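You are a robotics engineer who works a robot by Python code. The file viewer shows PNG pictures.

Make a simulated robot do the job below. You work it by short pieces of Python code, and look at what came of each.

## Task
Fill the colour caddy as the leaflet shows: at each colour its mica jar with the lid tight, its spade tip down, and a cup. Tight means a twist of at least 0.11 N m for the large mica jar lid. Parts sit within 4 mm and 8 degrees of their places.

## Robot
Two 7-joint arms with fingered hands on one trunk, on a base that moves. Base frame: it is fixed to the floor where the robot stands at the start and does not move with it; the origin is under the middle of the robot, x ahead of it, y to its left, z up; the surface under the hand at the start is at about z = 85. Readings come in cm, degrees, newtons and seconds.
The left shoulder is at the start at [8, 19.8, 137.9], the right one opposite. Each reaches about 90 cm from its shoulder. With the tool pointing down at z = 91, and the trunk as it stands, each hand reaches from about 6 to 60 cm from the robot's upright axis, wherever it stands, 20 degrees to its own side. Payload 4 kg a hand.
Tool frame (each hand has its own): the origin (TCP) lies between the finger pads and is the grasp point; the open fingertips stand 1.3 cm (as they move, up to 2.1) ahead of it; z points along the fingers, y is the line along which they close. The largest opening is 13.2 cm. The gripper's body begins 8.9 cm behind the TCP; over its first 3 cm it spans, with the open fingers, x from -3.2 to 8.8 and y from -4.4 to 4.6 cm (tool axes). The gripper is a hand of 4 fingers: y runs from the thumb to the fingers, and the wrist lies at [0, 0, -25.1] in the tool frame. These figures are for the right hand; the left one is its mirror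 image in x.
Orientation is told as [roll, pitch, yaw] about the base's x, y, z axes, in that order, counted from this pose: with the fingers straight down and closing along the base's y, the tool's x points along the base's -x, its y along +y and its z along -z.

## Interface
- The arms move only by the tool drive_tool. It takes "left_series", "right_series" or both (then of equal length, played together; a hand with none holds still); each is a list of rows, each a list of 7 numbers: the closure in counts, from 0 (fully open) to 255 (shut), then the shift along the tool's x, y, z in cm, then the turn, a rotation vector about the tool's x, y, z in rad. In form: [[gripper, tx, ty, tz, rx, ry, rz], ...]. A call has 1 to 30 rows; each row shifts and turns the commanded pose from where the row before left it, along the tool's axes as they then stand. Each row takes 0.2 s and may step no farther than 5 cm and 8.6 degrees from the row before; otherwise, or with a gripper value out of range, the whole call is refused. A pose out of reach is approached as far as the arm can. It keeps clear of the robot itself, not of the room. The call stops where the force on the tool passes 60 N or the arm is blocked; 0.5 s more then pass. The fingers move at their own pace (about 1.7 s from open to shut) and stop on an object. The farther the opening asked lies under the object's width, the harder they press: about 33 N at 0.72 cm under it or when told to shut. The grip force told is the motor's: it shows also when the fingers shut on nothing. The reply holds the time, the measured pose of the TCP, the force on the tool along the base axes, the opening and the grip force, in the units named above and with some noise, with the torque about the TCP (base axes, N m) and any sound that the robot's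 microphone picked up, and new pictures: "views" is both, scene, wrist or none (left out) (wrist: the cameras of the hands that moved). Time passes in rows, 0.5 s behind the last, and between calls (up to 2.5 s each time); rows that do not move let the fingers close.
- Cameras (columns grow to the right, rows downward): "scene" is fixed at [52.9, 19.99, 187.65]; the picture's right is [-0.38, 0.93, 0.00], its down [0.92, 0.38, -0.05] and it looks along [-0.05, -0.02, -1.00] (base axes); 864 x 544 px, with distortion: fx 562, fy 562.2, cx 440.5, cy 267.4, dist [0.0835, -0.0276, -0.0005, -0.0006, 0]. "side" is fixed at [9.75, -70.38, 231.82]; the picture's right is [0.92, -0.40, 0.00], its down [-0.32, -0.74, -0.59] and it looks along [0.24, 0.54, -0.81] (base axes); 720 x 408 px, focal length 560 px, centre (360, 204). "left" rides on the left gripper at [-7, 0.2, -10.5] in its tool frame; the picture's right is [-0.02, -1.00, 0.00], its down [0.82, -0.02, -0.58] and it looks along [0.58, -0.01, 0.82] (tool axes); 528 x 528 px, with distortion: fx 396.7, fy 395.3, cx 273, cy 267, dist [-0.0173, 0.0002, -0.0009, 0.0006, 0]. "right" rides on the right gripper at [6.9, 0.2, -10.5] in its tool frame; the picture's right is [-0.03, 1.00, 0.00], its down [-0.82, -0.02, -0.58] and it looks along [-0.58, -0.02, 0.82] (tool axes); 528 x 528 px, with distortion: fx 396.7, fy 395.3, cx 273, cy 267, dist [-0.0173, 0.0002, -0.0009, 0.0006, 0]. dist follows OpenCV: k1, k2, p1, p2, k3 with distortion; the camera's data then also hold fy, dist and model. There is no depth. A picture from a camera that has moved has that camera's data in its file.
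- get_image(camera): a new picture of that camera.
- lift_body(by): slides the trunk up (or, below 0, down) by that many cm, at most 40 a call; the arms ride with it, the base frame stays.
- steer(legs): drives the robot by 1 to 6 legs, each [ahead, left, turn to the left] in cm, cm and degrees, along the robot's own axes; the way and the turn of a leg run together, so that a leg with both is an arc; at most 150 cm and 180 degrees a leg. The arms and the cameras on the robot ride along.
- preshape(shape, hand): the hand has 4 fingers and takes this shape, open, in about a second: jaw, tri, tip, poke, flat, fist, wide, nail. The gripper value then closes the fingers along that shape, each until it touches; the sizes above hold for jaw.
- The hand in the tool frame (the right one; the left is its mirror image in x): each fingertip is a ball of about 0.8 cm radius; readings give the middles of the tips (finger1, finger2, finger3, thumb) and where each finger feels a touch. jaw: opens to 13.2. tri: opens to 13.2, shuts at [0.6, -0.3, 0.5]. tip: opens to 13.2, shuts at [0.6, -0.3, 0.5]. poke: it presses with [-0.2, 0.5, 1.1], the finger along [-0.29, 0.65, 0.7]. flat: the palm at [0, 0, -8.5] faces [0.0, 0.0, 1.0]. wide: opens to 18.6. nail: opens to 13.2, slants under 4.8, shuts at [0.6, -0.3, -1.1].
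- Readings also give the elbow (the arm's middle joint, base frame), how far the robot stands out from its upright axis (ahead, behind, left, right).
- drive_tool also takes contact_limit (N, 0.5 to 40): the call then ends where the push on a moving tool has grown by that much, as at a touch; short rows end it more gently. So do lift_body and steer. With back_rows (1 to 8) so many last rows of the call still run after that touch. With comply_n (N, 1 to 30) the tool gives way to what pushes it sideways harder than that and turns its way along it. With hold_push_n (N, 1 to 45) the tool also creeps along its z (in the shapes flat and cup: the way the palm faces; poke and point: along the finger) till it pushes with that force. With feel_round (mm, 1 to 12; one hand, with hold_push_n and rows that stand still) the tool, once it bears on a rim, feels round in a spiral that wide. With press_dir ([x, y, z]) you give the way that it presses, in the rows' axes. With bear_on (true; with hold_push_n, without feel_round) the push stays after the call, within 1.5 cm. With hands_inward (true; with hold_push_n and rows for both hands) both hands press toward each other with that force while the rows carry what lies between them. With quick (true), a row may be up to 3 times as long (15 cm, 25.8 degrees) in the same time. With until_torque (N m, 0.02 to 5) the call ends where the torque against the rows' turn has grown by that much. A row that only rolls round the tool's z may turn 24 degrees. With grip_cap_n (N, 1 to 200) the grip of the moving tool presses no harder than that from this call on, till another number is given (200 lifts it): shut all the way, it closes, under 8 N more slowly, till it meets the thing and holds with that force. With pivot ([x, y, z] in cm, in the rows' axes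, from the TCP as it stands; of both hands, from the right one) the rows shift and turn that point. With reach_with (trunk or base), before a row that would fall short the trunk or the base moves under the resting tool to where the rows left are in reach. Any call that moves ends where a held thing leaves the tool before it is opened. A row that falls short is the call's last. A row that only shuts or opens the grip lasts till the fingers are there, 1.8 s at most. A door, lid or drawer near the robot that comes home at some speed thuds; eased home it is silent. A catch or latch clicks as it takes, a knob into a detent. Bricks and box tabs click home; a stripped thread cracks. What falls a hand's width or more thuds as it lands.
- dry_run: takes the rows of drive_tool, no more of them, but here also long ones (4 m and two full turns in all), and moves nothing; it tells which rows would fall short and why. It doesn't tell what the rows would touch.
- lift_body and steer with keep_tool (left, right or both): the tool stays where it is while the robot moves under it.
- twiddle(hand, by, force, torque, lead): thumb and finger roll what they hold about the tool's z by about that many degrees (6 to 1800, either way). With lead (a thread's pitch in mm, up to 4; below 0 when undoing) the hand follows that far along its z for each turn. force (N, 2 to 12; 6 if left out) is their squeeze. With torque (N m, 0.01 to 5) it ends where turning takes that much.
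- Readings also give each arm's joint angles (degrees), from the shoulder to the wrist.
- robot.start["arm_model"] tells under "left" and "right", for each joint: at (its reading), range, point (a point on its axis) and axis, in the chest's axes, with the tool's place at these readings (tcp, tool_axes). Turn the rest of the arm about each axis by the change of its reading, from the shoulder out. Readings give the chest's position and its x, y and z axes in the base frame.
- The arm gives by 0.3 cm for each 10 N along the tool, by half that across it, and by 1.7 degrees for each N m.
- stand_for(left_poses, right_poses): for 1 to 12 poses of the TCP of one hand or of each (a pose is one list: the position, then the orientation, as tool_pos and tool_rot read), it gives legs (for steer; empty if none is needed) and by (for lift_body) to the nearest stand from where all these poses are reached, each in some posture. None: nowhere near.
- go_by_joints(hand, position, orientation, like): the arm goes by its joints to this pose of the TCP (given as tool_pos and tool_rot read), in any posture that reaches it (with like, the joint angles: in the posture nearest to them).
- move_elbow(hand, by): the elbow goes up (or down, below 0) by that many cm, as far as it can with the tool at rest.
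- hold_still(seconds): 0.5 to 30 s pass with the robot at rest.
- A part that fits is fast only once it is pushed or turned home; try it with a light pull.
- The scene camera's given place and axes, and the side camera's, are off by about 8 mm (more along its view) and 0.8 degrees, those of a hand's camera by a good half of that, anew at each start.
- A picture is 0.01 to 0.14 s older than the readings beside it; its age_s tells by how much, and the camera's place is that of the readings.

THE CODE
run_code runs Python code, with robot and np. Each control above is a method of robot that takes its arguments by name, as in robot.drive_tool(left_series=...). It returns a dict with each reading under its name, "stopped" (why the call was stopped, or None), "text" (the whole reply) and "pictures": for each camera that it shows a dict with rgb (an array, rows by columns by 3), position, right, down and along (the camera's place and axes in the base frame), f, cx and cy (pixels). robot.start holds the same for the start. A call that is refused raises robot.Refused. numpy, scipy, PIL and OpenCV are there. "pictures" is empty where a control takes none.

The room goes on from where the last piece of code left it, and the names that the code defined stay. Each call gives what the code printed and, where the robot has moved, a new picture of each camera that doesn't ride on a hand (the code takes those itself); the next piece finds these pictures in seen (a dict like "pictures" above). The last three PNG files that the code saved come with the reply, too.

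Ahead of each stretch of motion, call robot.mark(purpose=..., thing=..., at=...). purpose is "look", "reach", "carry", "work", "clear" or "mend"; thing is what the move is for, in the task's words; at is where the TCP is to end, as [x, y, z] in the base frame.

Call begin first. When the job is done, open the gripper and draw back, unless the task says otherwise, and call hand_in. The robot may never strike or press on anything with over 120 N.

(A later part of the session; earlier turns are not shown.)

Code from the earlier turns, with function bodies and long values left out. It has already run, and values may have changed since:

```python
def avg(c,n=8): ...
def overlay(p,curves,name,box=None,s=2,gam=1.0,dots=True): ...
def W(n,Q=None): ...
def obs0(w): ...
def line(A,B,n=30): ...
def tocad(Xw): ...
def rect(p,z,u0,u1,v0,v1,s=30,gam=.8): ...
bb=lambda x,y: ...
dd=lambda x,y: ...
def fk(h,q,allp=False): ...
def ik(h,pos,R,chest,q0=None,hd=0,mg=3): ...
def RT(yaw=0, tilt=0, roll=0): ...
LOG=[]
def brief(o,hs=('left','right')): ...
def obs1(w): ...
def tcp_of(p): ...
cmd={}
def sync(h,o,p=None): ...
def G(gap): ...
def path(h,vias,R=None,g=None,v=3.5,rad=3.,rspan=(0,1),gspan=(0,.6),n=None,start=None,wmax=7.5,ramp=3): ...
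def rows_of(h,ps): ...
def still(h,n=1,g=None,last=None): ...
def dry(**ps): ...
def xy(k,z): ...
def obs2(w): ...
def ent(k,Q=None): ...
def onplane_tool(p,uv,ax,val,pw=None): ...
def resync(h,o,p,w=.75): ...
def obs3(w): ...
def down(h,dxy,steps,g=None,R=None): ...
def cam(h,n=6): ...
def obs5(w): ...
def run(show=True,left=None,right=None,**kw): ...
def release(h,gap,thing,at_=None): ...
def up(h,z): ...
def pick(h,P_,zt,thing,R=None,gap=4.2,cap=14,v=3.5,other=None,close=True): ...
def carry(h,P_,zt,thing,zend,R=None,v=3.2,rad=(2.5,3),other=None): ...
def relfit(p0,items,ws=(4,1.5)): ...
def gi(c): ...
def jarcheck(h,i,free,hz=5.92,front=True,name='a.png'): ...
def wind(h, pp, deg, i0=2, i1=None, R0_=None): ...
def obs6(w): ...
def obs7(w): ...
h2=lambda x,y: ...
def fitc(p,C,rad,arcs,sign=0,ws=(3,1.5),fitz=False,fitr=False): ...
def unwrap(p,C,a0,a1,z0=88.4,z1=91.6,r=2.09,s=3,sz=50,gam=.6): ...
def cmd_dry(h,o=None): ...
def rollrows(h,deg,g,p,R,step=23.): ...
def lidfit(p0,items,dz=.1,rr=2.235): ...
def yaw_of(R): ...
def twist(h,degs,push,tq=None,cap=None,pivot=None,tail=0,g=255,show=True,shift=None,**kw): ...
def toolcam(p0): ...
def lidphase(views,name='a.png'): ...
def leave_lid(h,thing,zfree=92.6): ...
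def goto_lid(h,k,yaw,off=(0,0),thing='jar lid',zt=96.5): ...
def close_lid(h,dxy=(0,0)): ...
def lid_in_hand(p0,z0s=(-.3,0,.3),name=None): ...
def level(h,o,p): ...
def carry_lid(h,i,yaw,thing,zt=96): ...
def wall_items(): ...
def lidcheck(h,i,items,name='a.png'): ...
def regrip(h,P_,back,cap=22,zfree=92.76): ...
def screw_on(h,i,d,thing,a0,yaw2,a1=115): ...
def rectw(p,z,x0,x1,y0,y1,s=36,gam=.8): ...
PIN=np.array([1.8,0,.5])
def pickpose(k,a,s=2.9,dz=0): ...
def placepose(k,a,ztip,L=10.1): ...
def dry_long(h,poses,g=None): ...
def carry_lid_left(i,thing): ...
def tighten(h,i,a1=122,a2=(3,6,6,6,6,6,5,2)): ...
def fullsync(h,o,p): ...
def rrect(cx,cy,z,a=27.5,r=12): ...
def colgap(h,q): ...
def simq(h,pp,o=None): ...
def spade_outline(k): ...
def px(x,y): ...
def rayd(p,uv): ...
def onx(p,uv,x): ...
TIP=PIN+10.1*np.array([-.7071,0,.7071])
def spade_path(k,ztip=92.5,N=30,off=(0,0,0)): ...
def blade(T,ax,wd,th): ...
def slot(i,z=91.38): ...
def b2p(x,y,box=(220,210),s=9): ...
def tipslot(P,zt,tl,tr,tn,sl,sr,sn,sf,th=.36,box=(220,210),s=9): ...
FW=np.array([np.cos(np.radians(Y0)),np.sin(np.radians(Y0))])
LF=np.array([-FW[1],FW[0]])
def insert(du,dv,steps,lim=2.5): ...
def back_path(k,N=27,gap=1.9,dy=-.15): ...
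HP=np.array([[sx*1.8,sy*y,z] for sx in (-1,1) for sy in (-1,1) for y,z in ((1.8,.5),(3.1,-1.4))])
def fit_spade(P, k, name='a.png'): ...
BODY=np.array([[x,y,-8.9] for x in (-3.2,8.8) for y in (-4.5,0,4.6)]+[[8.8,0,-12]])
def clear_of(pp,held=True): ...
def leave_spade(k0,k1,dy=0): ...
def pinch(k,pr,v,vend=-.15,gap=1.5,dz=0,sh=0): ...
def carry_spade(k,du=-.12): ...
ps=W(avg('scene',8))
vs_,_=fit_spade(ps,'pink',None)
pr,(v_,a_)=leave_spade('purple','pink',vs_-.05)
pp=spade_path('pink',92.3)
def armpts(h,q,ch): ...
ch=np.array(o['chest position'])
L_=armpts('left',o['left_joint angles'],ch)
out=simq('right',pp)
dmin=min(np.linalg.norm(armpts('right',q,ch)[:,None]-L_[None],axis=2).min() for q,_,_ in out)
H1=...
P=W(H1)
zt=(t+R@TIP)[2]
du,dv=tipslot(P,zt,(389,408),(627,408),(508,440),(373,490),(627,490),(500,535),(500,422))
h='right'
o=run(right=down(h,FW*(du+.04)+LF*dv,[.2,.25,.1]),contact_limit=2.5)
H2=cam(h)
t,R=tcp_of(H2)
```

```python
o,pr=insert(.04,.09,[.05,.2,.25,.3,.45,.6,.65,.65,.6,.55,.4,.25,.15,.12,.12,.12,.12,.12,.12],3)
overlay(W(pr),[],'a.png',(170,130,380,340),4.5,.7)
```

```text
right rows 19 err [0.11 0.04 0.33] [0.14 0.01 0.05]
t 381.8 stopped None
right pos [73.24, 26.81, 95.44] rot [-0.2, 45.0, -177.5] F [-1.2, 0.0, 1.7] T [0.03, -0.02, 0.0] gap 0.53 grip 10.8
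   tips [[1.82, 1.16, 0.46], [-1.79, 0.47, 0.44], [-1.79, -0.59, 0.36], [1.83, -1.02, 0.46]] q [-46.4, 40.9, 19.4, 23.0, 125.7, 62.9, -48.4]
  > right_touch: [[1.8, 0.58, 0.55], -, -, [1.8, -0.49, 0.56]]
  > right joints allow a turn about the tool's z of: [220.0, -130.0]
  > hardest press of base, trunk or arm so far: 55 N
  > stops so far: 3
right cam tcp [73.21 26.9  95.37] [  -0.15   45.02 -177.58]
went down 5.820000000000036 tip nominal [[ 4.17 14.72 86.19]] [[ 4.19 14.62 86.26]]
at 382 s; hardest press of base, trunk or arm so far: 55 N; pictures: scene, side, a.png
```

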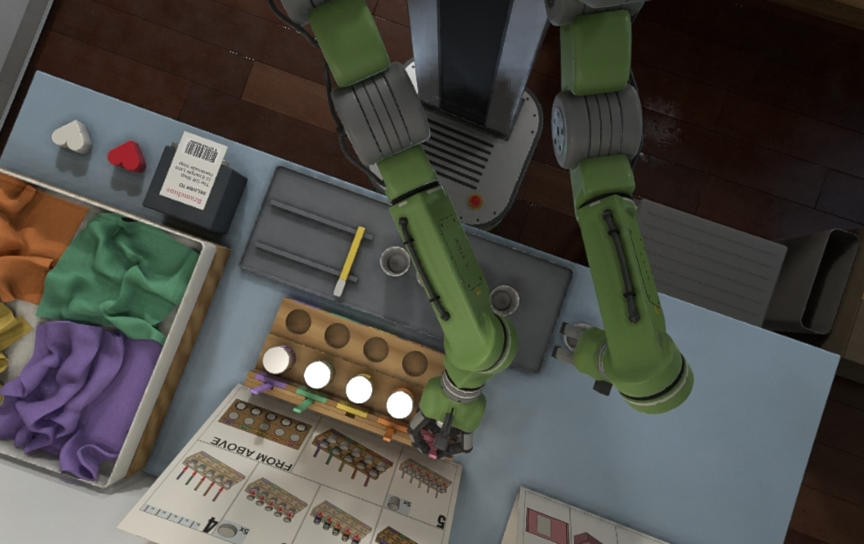

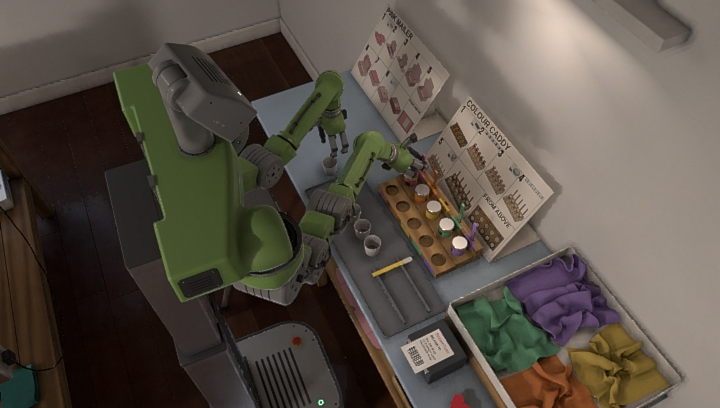

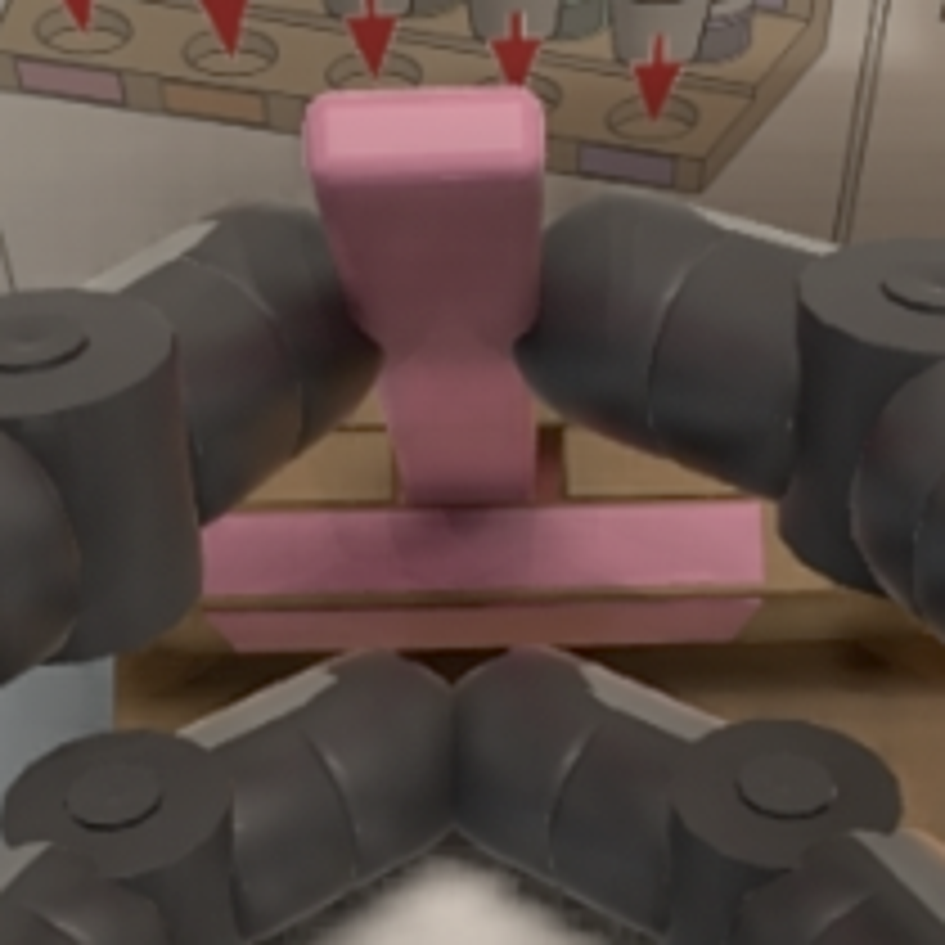

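```python
STAND=['green','orange','purple','pink']
ps=W(avg('scene',8)); vs_,as_=fit_spade(ps,'yellow',None)
h='right'; cmd_=cmd[h][0]+[0,0,.25]
def release2(h,gap,thing,dz):
    robot.mark(purpose='clear',thing=thing,at=list(cmd[h][0]+[-4,0,3.6])); p_=cmd[h][0]+[0,0,dz]; R_=cmd[h][1]
    return run(False,**{h:[(255,p_,R_),(G(gap),p_,R_)]})
def leave_spade(k0,k1,dy=0,dz=.2):
    h='right'; o=release2(h,1.9,k0+' spade',dz); print(o['stopped'],o['right_fingertips'],o.get('right_touch'))
    pp,Ph=back_path(k1,dy=dy)
    txt=robot.dry_run(right_series=rows_of(h,pp))['text']
    if 'every row' not in txt: print(txt); return
    robot.mark(purpose='reach',thing=k1+' spade',at=list(Ph-[0,0,1.3]))
    o=run(right=pp); pr=cam(h); P=W(pr); t,R=tcp_of(pr); print('pin',t+R@PIN)
    return pr,fit_spade(P,k1,'b.png')
pp,Ph=back_path('yellow'); _=simq('right',pp); clear_of(pp[4:],False)
cups=np.array([np.r_[xy(f'c{i}',90.45)[:2],90.45] for i in range(4)])
def cupgap(pp):
    best=99
    for g,p,R in pp:
        X=p+np.vstack([HP,BODY])@R.T; d=X[:,None]-cups[None]
        best=min(best,np.hypot(np.maximum(np.linalg.norm(d[...,:2],axis=2)-2.55,0),np.maximum(d[...,2],0)).min())
    return best
print('cups',cupgap(pp))
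if cupgap(pp)>2:
    pr,(v_,a_)=leave_spade('pink','yellow',vs_,.25)
    if not LOG[-1]['stopped'] and abs(v_-vs_)<.25: q1=pinch('yellow',pr,v_+.06,vend=v_-.03,gap=1.9,dz=.03)
```

```text
spade yellow n 11 v at pinch 0.015 turn 0.04 [0.01 0.01 0.01 0.03 0.01 0.   0.01 0.04 0.02 0.01 0.03]
right end q [-44. -36.  29. 103. 127.  75. 117.] max err 0.0 min column gap 11.0 q range [-49. -38.  20.  23. 124.  64. -53.] [-41.  40.  48. 105. 128.  88. 117.]
nearest to standing spades 4.8 lowest over jars 97.3
cups 3.0126000459726336
None [[1.7, 1.78, 0.53], [-1.77, 1.73, 0.52], [-1.8, -1.65, 0.53], [1.77, -1.68, 0.51]] None
right rows 27 err [ 0.01 -0.07  0.05] [0.07 0.   0.22]
t 389.8 stopped None
right pos [49.78, 1.05, 89.73] rot [0.1, -45.0, 2.7] F [0.8, -0.1, 0.5] T [0.01, 0.03, 0.03] gap 1.93 grip 0.0
   tips [[1.7, 1.78, 0.53], [-1.77, 1.73, 0.52], [-1.8, -1.65, 0.53], [1.77, -1.68, 0.51]] q [-44.5, -34.5, 27.2, 104.2, 127.2, 75.3, 116.4]
  > right joints allow a turn about the tool's z of: [50.0, -300.0]
  > hardest press of base, trunk or arm so far: 55 N
  > stops so far: 3
right cam tcp [49.79  1.03 89.71] [  0.15 -45.01   2.58]
pin [48.88  0.99 88.09]
spade yellow n 11 v at pinch -0.037 turn -0.13 [-0.04 -0.04 -0.02 -0.02 -0.04 -0.05 -0.05 -0.05 -0.05 -0.05 -0.05]
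right rows 6 err [ 0.01  0.02 -0.  ] [-0.    0.    0.15]
t 391.2 stopped None
right pos [49.75, 1.15, 88.4] rot [0.0, -45.0, 2.7] F [0.2, -0.4, -0.1] T [-0.01, -0.02, 0.03] gap 1.93 grip 0.0
   tips [[1.7, 1.78, 0.53], [-1.77, 1.73, 0.52], [-1.8, -1.65, 0.53], [1.77, -1.68, 0.51]] q [-44.8, -33.7, 25.9, 102.6, 127.2, 73.4, 118.5]
  > right joints allow a turn about the tool's z of: [50.0, -310.0]
  > hardest press of base, trunk or arm so far: 55 N
  > stops so far: 3
right rows 3 err [0.01 0.03 0.01] [0.07 0.   0.22]
t 392.7 stopped None
right pos [49.75, 1.16, 88.41] rot [0.1, -45.0, 2.7] F [0.6, -0.2, -0.2] T [-0.01, 0.0, -0.01] gap 0.56 grip 13.9
   tips [[1.71, 1.1, 0.52], [-1.84, 0.57, 0.43], [-1.79, -0.47, 0.43], [1.78, -1.06, 0.48]] q [-44.7, -33.7, 25.9, 102.6, 127.2, 73.4, 118.5]
  > left_mean force: [0.42, 0.13, -0.11]
  > right_mean force: [-0.16, 0.05, 0.1]
  > right_touch: [[1.78, 0.62, 0.51], -, -, [1.78, -0.61, 0.5]]
  > right joints allow a turn about the tool's z of: [50.0, -310.0]
  > hardest press of base, trunk or arm so far: 55 N
  > stops so far: 3
right cam tcp [49.62  1.22 88.37] [ -0.08 -44.96   2.85]
at 393 s; hardest press of base, trunk or arm so far: 55 N; pictures: scene, side, b.png, a.png
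```

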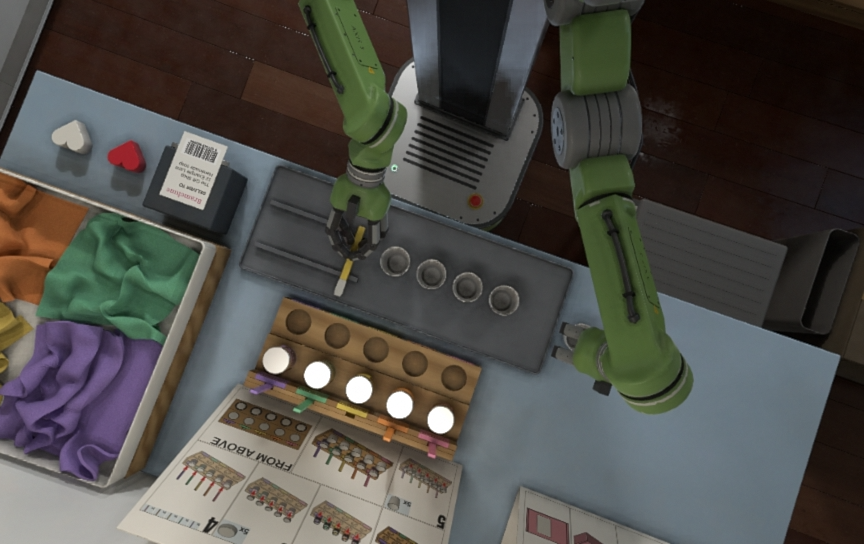

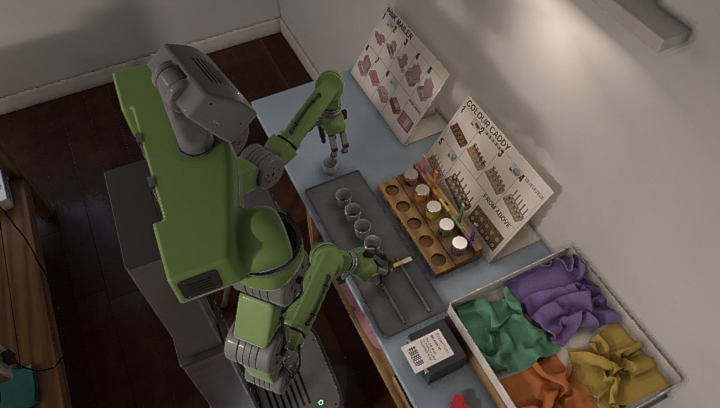

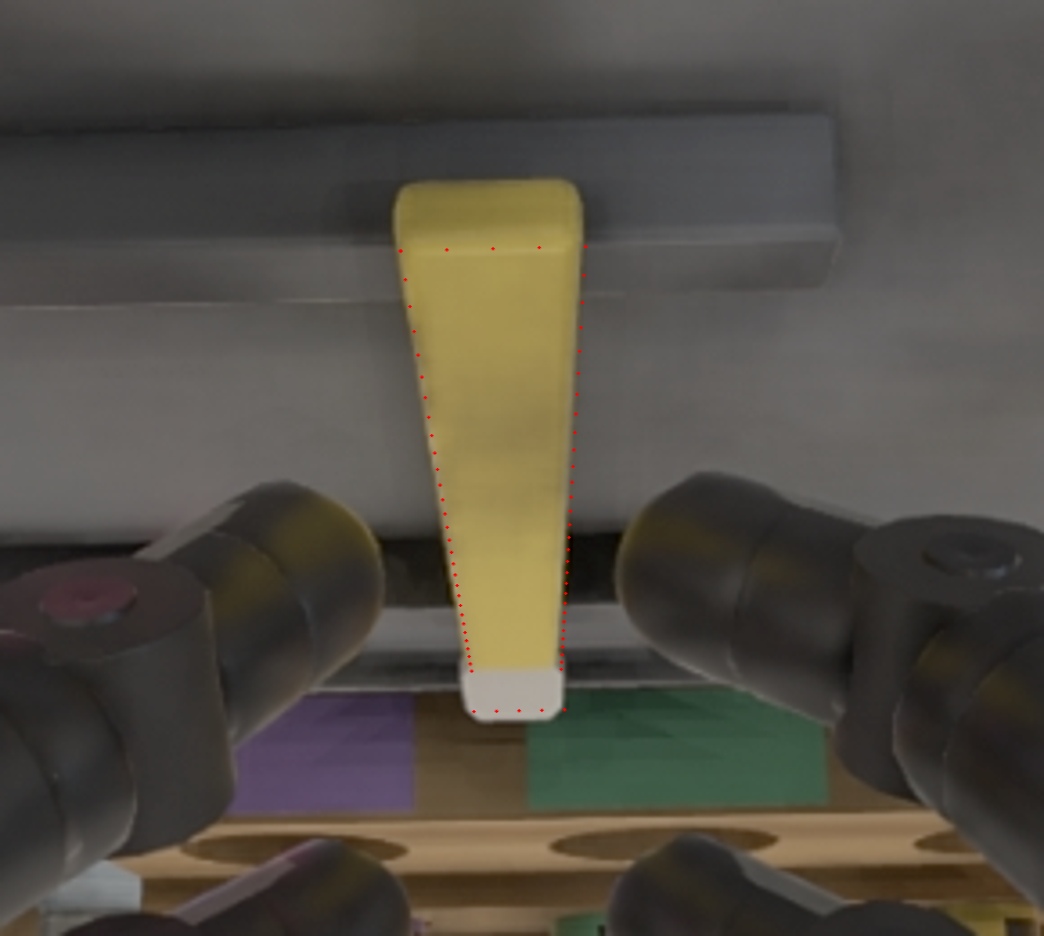

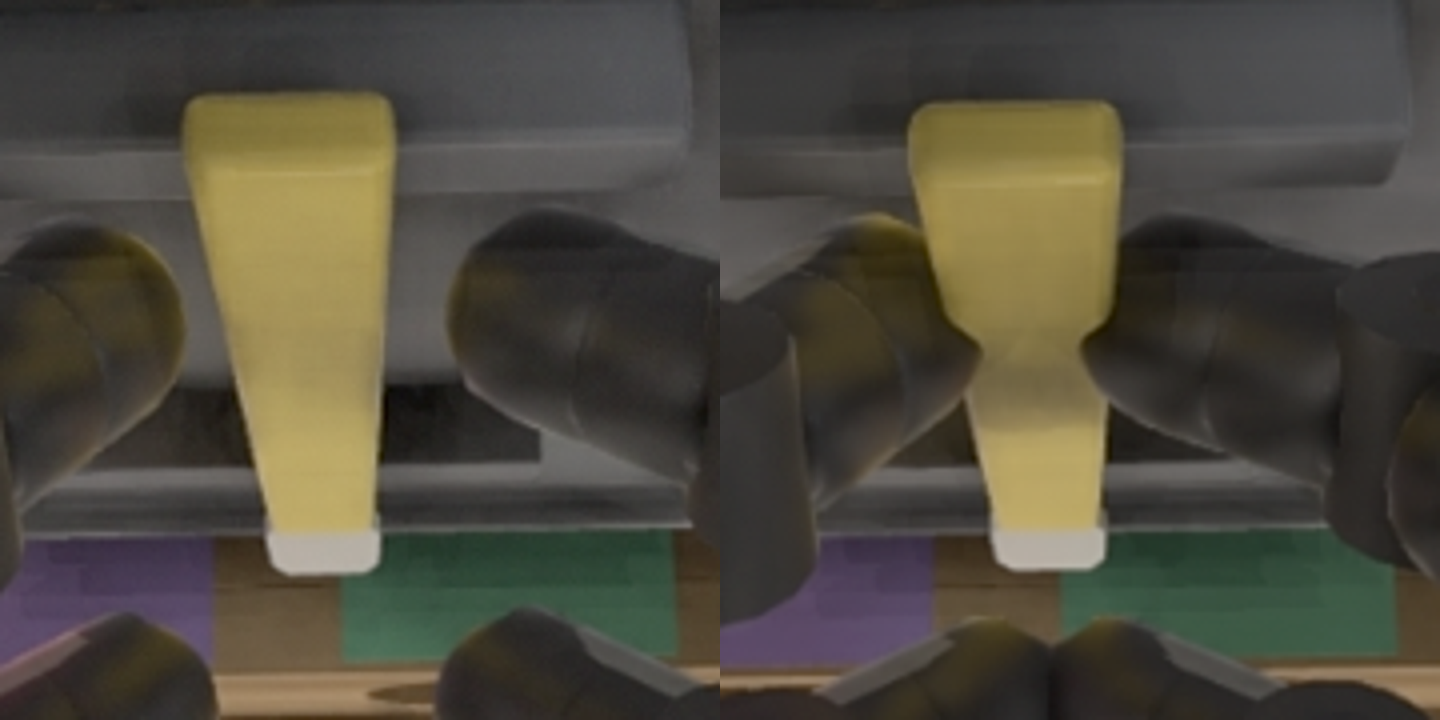

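```python
pp=spade_path('yellow',92.2); print('cups',cupgap(pp)); clear_of(pp)
def carry_spade(k,du=-.12,dv=0):
    h='right'; pp=spade_path(k,92.2,off=np.r_[FW*du+LF*dv,0]); _=simq(h,pp)
    txt=robot.dry_run(right_series=rows_of(h,pp))['text']
    if 'every row' not in txt: print(txt); return
    robot.mark(purpose='carry',thing=k+' spade',at=list(placepose(k,45,86.2)[0]))
    o=run(right=pp); pr=cam(h); P=W(pr); t,R=tcp_of(pr); print('tip nominal',tocad(t+R@TIP))
    overlay(P,[],'b.png',(220,210,330,310),9,.7)
    return pr
if cupgap(pp)>1.8: H1=carry_spade('yellow',-.2,-.05)
```

```text
cups 2.508758716228616
nearest to standing spades 5.9 lowest over jars 94.4
right end q [-34.   7.  49.  47. 135.  77. -78.] max err 0.01 min column gap 10.7 q range [-45. -36.  26.  47. 123.  74. -80.] [-34.   7.  56. 106. 135.  94. 118.]
right rows 30 err [0.18 0.07 0.13] [ 0.06  0.2  -0.02]
t 400.0 stopped None
right pos [74.19, 12.24, 101.51] rot [-0.1, 44.8, -177.5] F [0.2, -0.3, -0.8] T [-0.03, -0.04, 0.03] gap 0.55 grip 13.9
   tips [[1.71, 1.1, 0.52], [-1.84, 0.57, 0.43], [-1.79, -0.47, 0.43], [1.78, -1.06, 0.48]] q [-33.7, 7.4, 48.7, 48.2, 134.6, 77.5, -78.4]
  > right_touch: [[1.84, 0.64, 0.48], -, -, [1.73, -0.59, 0.52]]
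  > right joints allow a turn about the tool's z of: [250.0, -100.0]
  > hardest press of base, trunk or arm so far: 55 N
  > stops so far: 3
right cam tcp [ 74.02  12.24 101.36] [  -0.08   44.82 -177.5 ]
tip nominal [[ 4.28  0.03 92.18]]
at 400 s; hardest press of base, trunk or arm so far: 55 N; pictures: scene, side, b.png
```

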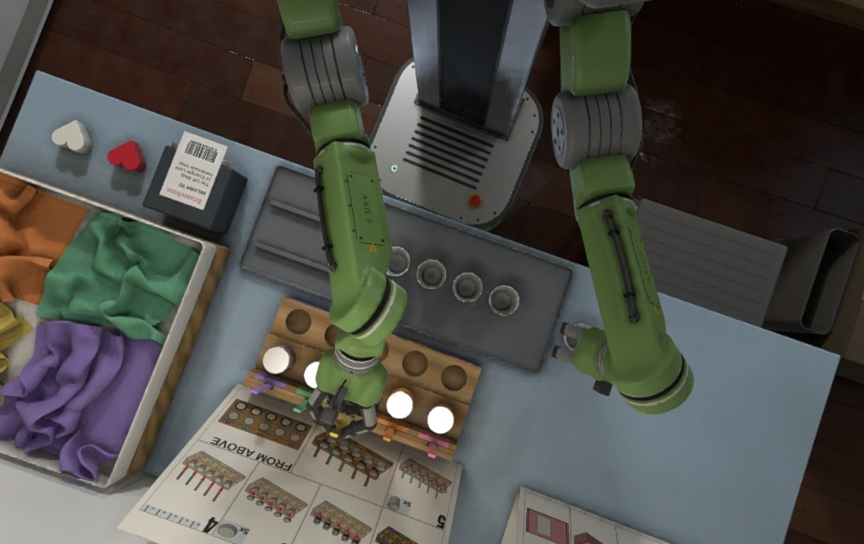

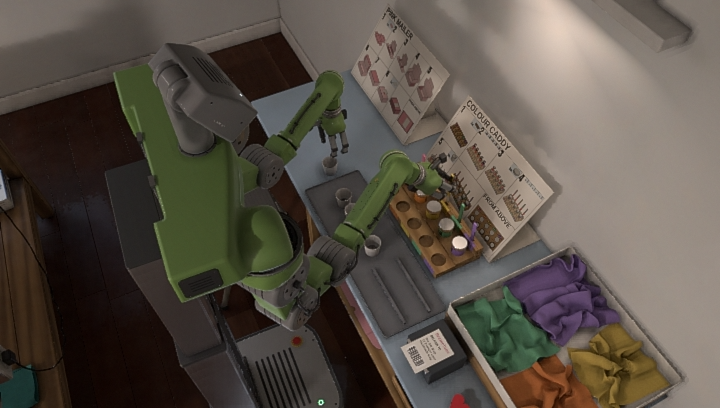

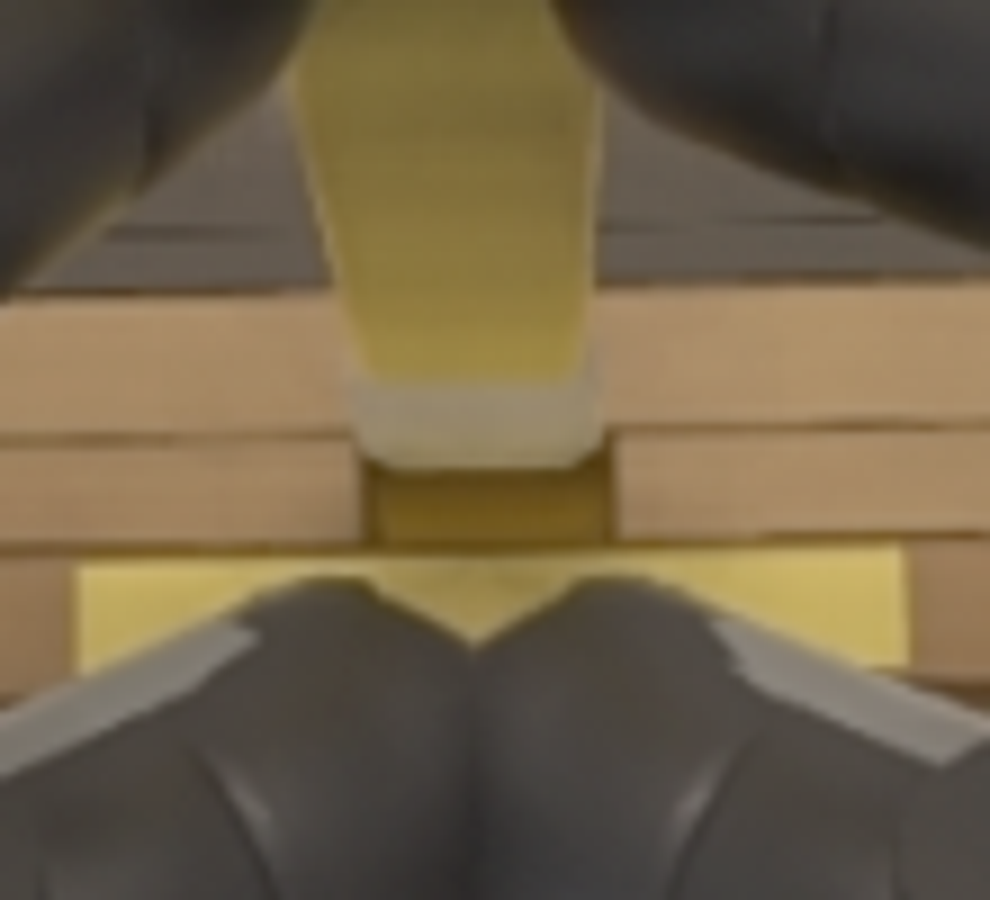

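```python
P=W(H1); t,R=tcp_of(H1); zt=(t+R@TIP)[2]
du,dv=tipslot(P,zt+.07,(360,437),(601,437),(480,470),(360,500),(616,500),(490,548),(490,432))
o,pr=insert(du+.02,dv,[.1,.2,.25,.25,.3,.45,.6,.65,.65,.6,.55,.45,.3,.2,.15,.12,.12,.12,.12,.1],3)
overlay(W(pr),[],'a.png',(170,130,380,340),4.5,.7)
```

```text
blade w 1.4147799310688483 mid v 0.02355200855343076 near u 4.2364090696518835 | slot w 1.6196952297198326 mid v 0.008419060084633445 u 3.8931257326117943 4.641507850857255
move u,v -0.1490922779173589 -0.015132948468797314
right rows 20 err [ 0.12 -0.03  0.  ] [ 0.09  0.12 -0.02]
t 403.1 stopped stopped in row 12 (right hand): the force on the tool changed by as much as was asked; the commanded pose now lies on the row's line, as far along as the tool got
right pos [74.01, 12.07, 97.39] rot [-0.1, 44.8, -177.5] F [0.3, -0.6, 1.2] T [0.0, 0.01, 0.01] gap 0.57 grip 14.1
   tips [[1.71, 1.1, 0.52], [-1.84, 0.57, 0.43], [-1.79, -0.47, 0.43], [1.91, -1.1, 0.46]] q [-33.7, 7.7, 44.1, 47.2, 135.5, 71.4, -73.8]
  > right_touch: [[1.79, 0.59, 0.47], -, -, [1.82, -0.56, 0.52]]
  > right joints allow a turn about the tool's z of: [250.0, -100.0]
  > hardest press of base, trunk or arm so far: 55 N
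  > stops so far: 3
  > stopped in row 12 (right hand): the force on the tool changed by as much as was asked; the commanded pose now lies on the row's line, as far along as the tool got
right cam tcp [74.01 12.18 97.28] [  -0.17   44.97 -177.55]
went down 4.049999999999997 tip nominal [[ 4.29 -0.03 88.1 ]] [[ 4.29 -0.13 88.21]]
at 403 s; hardest press of base, trunk or arm so far: 55 N; pictures: scene, side, a.png
```

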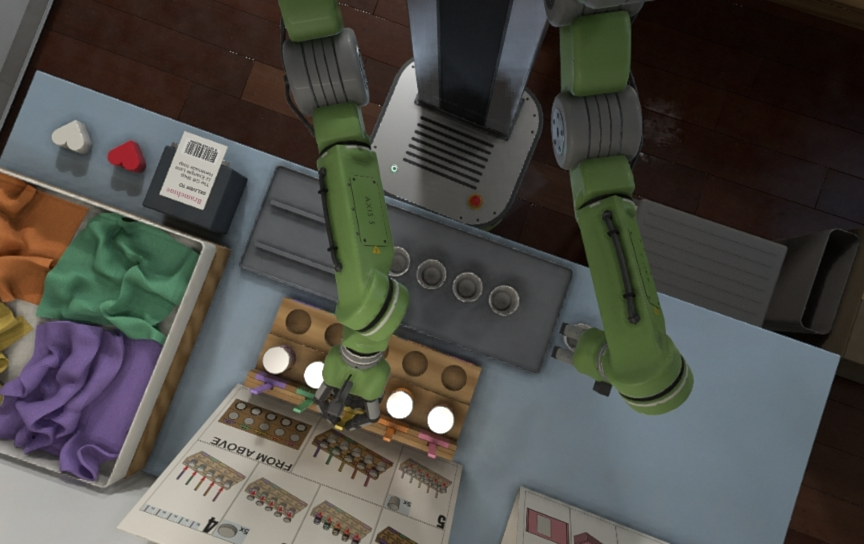

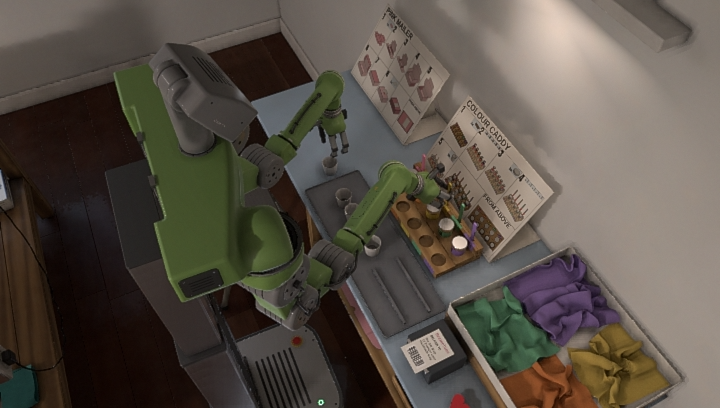

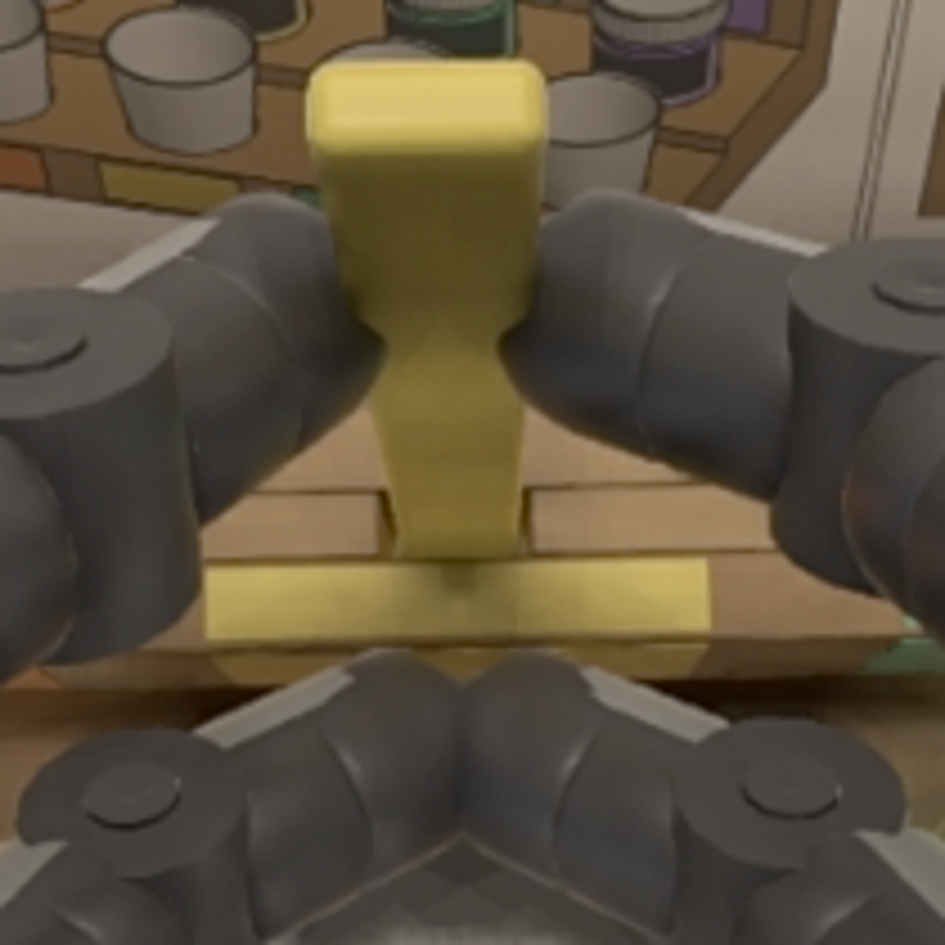

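```python
overlay(W(pr),[],'b.png',(235,215,310,275),13,.7)
```

```text
at 403 s; hardest press of base, trunk or arm so far: 55 N; pictures: b.png
```

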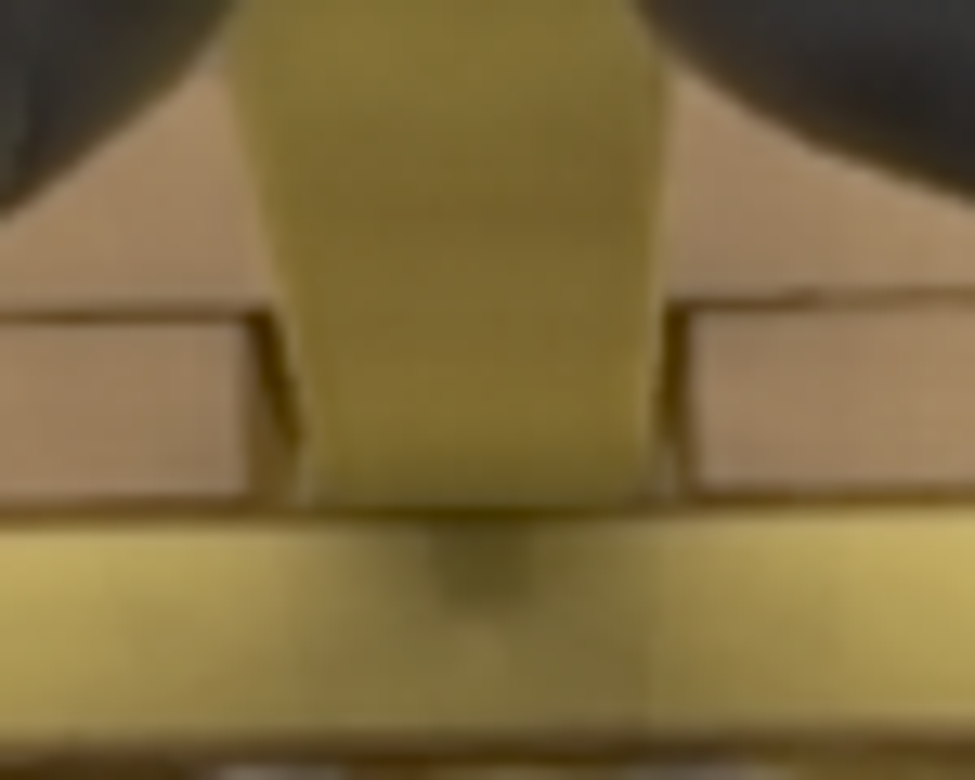

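```python
o,pr=insert(.12,0,[0,.12,.2,.3,.35,.3,.25,.15,.12,.12,.12,.12,.12,.12,.12],3)
overlay(W(pr),[],'a.png',(170,130,380,340),4.5,.7)
```

```text
right rows 15 err [0.1  0.04 0.09] [ 0.07  0.15 -0.02]
t 404.5 stopped stopped in row 4 (right hand): the force on the tool changed by as much as was asked; the commanded pose now lies on the row's line, as far along as the tool got
right pos [74.07, 12.16, 97.45] rot [-0.1, 44.8, -177.5] F [0.3, 0.1, 1.2] T [0.01, -0.06, 0.02] gap 0.57 grip 13.7
   tips [[1.71, 1.1, 0.52], [-1.84, 0.57, 0.43], [-1.79, -0.47, 0.43], [1.86, -1.02, 0.37]] q [-33.6, 8.0, 43.8, 46.9, 135.6, 71.2, -73.8]
  > right_touch: [[1.78, 0.62, 0.48], -, -, [1.83, -0.6, 0.39]]
  > right joints allow a turn about the tool's z of: [250.0, -100.0]
  > hardest press of base, trunk or arm so far: 55 N
  > stops so far: 3
  > stopped in row 4 (right hand): the force on the tool changed by as much as was asked; the commanded pose now lies on the row's line, as far along as the tool got
right cam tcp [74.15 12.23 97.4 ] [  -0.12   44.91 -177.5 ]
went down 0.0 tip nominal [[ 4.42  0.01 88.22]] [[ 4.34 -0.05 88.27]]
at 404 s; hardest press of base, trunk or arm so far: 55 N; pictures: scene, side, a.png
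```

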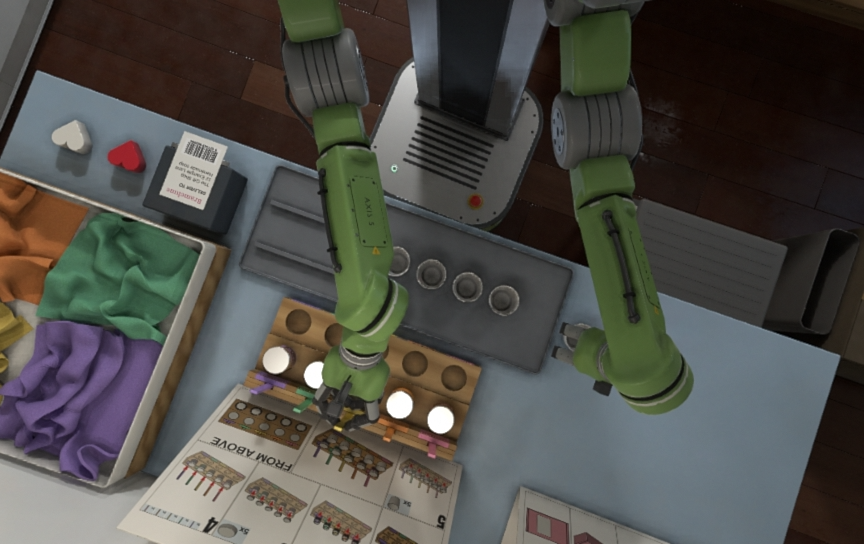

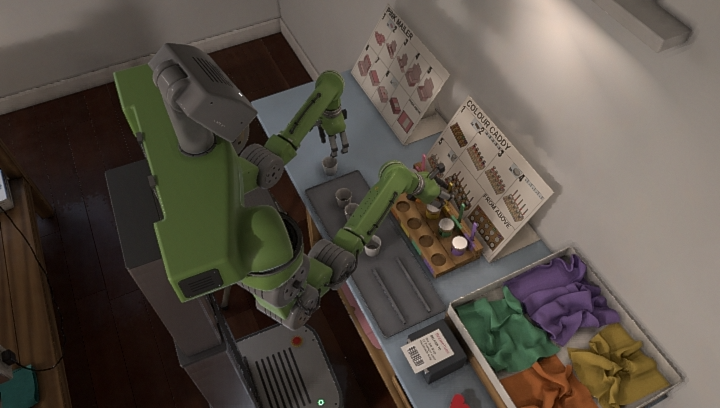

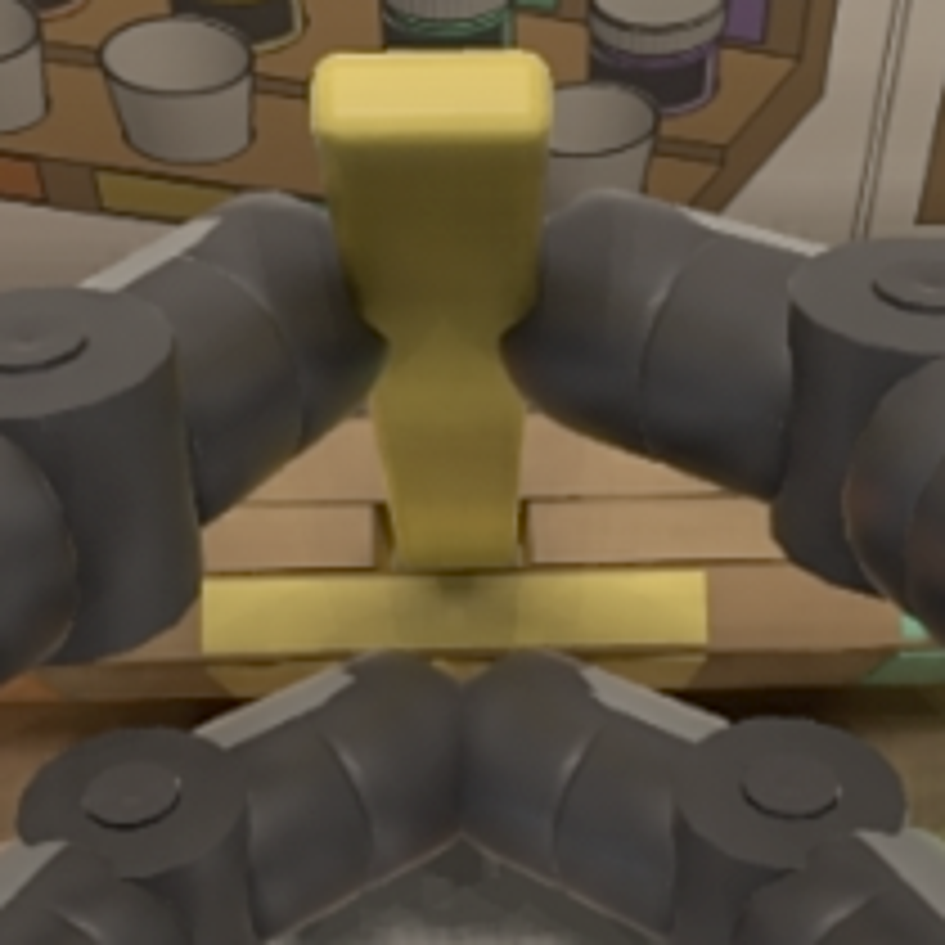

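```python
h='right'; fullsync(h,LOG[-1],pr); p0,R0_=cmd[h]
robot.mark(purpose='mend',thing='yellow spade',at=list(p0+[.15,0,-2]))
pts=[p0+[0,0,.15],p0+[0,0,.27],p0+np.r_[FW*.16,.27],p0+np.r_[FW*.16,.2]]
for s in [.15,.2,.25,.3,.35,.35,.3,.2,.15,.12,.12,.12,.12,.12]: pts.append(pts[-1]-[0,0,s])
o=run(right=[(255,p,R0_) for p in pts],contact_limit=3.5)
pr=cam(h); t,R=tcp_of(pr); print(tocad(t+R@TIP))
overlay(W(pr),[],'a.png',(170,130,380,340),4.5,.7)
```

```text
right cmd [74.05 12.16 97.37] measured [74.11 12.19 97.42]
right rows 18 err [-0.01  0.01 -0.  ] [-0.02  0.02  0.01]
t 406.6 stopped stopped in row 8 (right hand): the force on the tool changed by as much as was asked; the commanded pose now lies on the row's line, as far along as the tool got
right pos [74.21, 12.16, 97.34] rot [-0.1, 44.8, -177.5] F [-0.5, -0.5, 2.5] T [0.0, -0.01, -0.03] gap 0.56 grip 13.8
   tips [[1.71, 1.1, 0.52], [-1.84, 0.57, 0.43], [-1.79, -0.47, 0.43], [1.86, -1.02, 0.37]] q [-33.5, 8.4, 43.6, 46.7, 135.7, 71.1, -73.8]
  > right_touch: [[1.8, 0.58, 0.5], -, -, [1.9, -0.56, 0.43]]
  > right joints allow a turn about the tool's z of: [250.0, -100.0]
  > hardest press of base, trunk or arm so far: 55 N
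  > stops so far: 3
  > stopped in row 8 (right hand): the force on the tool changed by as much as was asked; the commanded pose now lies on the row's line, as far along as the tool got
right cam tcp [74.2  12.18 97.16] [  -0.07   44.87 -177.45]
[[ 4.46 -0.04 87.97]]
at 407 s; hardest press of base, trunk or arm so far: 55 N; pictures: scene, side, a.png
```

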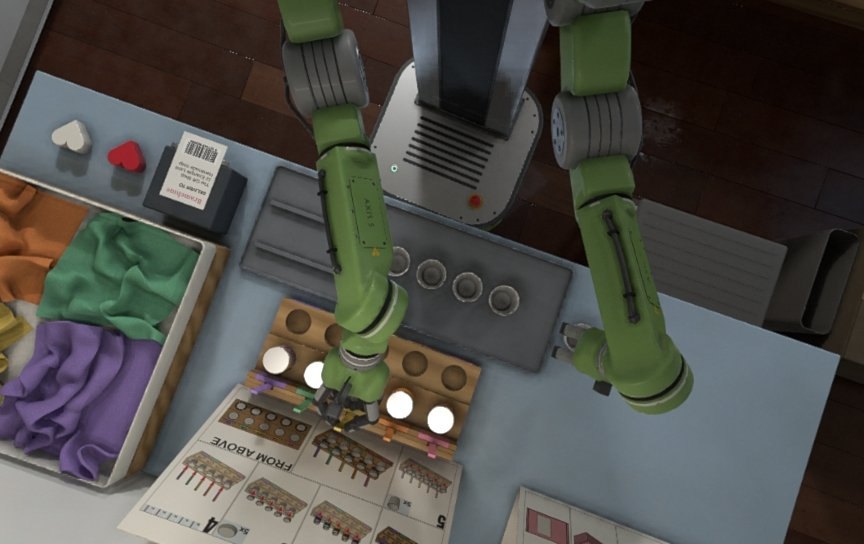

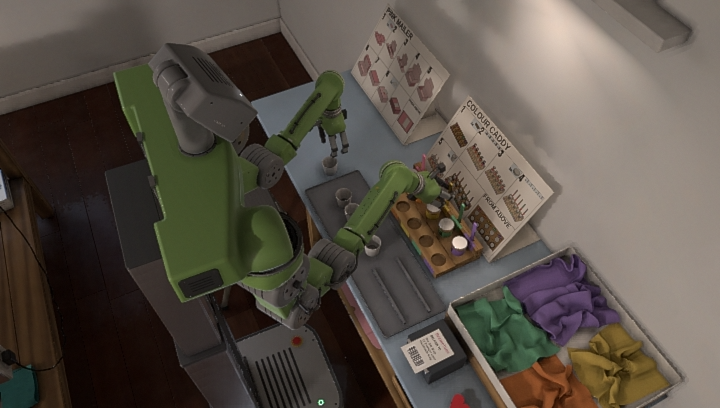

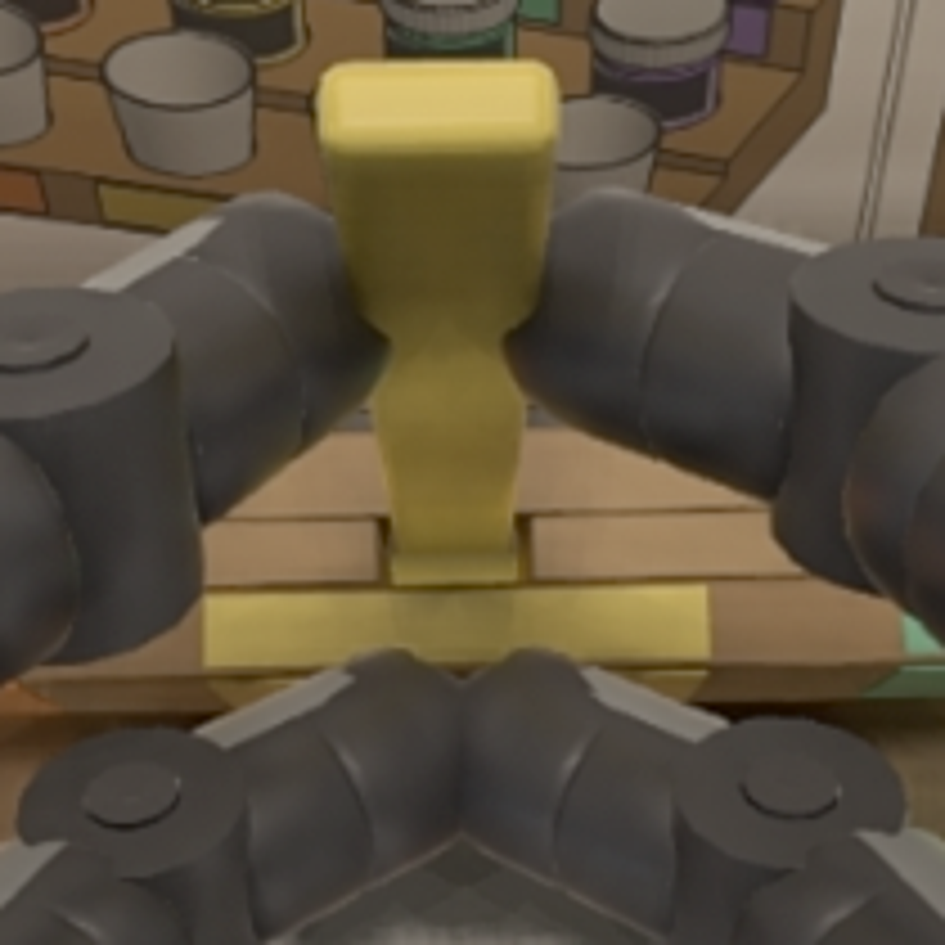

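```python
h='right'; fullsync(h,LOG[-1],pr); p0,R0_=cmd[h]
pts=[p0+[0,0,.15],p0+[0,0,.3],p0+np.r_[-FW*.17,.3]]
o=run(right=[(255,p,R0_) for p in pts])
pr=cam(h); t,R=tcp_of(pr); print(tocad(t+R@TIP))
overlay(W(pr),[],'b.png',(235,215,310,275),13,.7)
```

```text
right cmd [74.23 12.18 97.32] measured [74.2  12.17 97.25]
right rows 3 err [ 0.   -0.01  0.03] [ 0.01  0.03 -0.01]
t 407.7 stopped None
right pos [74.06, 12.16, 97.65] rot [-0.1, 44.8, -177.5] F [-0.8, 0.5, 0.6] T [0.04, -0.01, 0.02] gap 0.57 grip 13.7
   tips [[1.71, 1.1, 0.52], [-1.84, 0.57, 0.43], [-1.79, -0.47, 0.43], [1.86, -1.02, 0.37]] q [-33.7, 7.8, 44.2, 47.2, 135.5, 71.7, -74.1]
  > right_touch: [[1.88, 0.61, 0.49], -, -, [1.83, -0.58, 0.44]]
  > right joints allow a turn about the tool's z of: [250.0, -100.0]
  > hardest press of base, trunk or arm so far: 55 N
  > stops so far: 3
right cam tcp [73.92 12.27 97.68] [  -0.08   44.9  -177.48]
[[ 4.19  0.06 88.49]]
at 408 s; hardest press of base, trunk or arm so far: 55 N; pictures: scene, side, b.png
```

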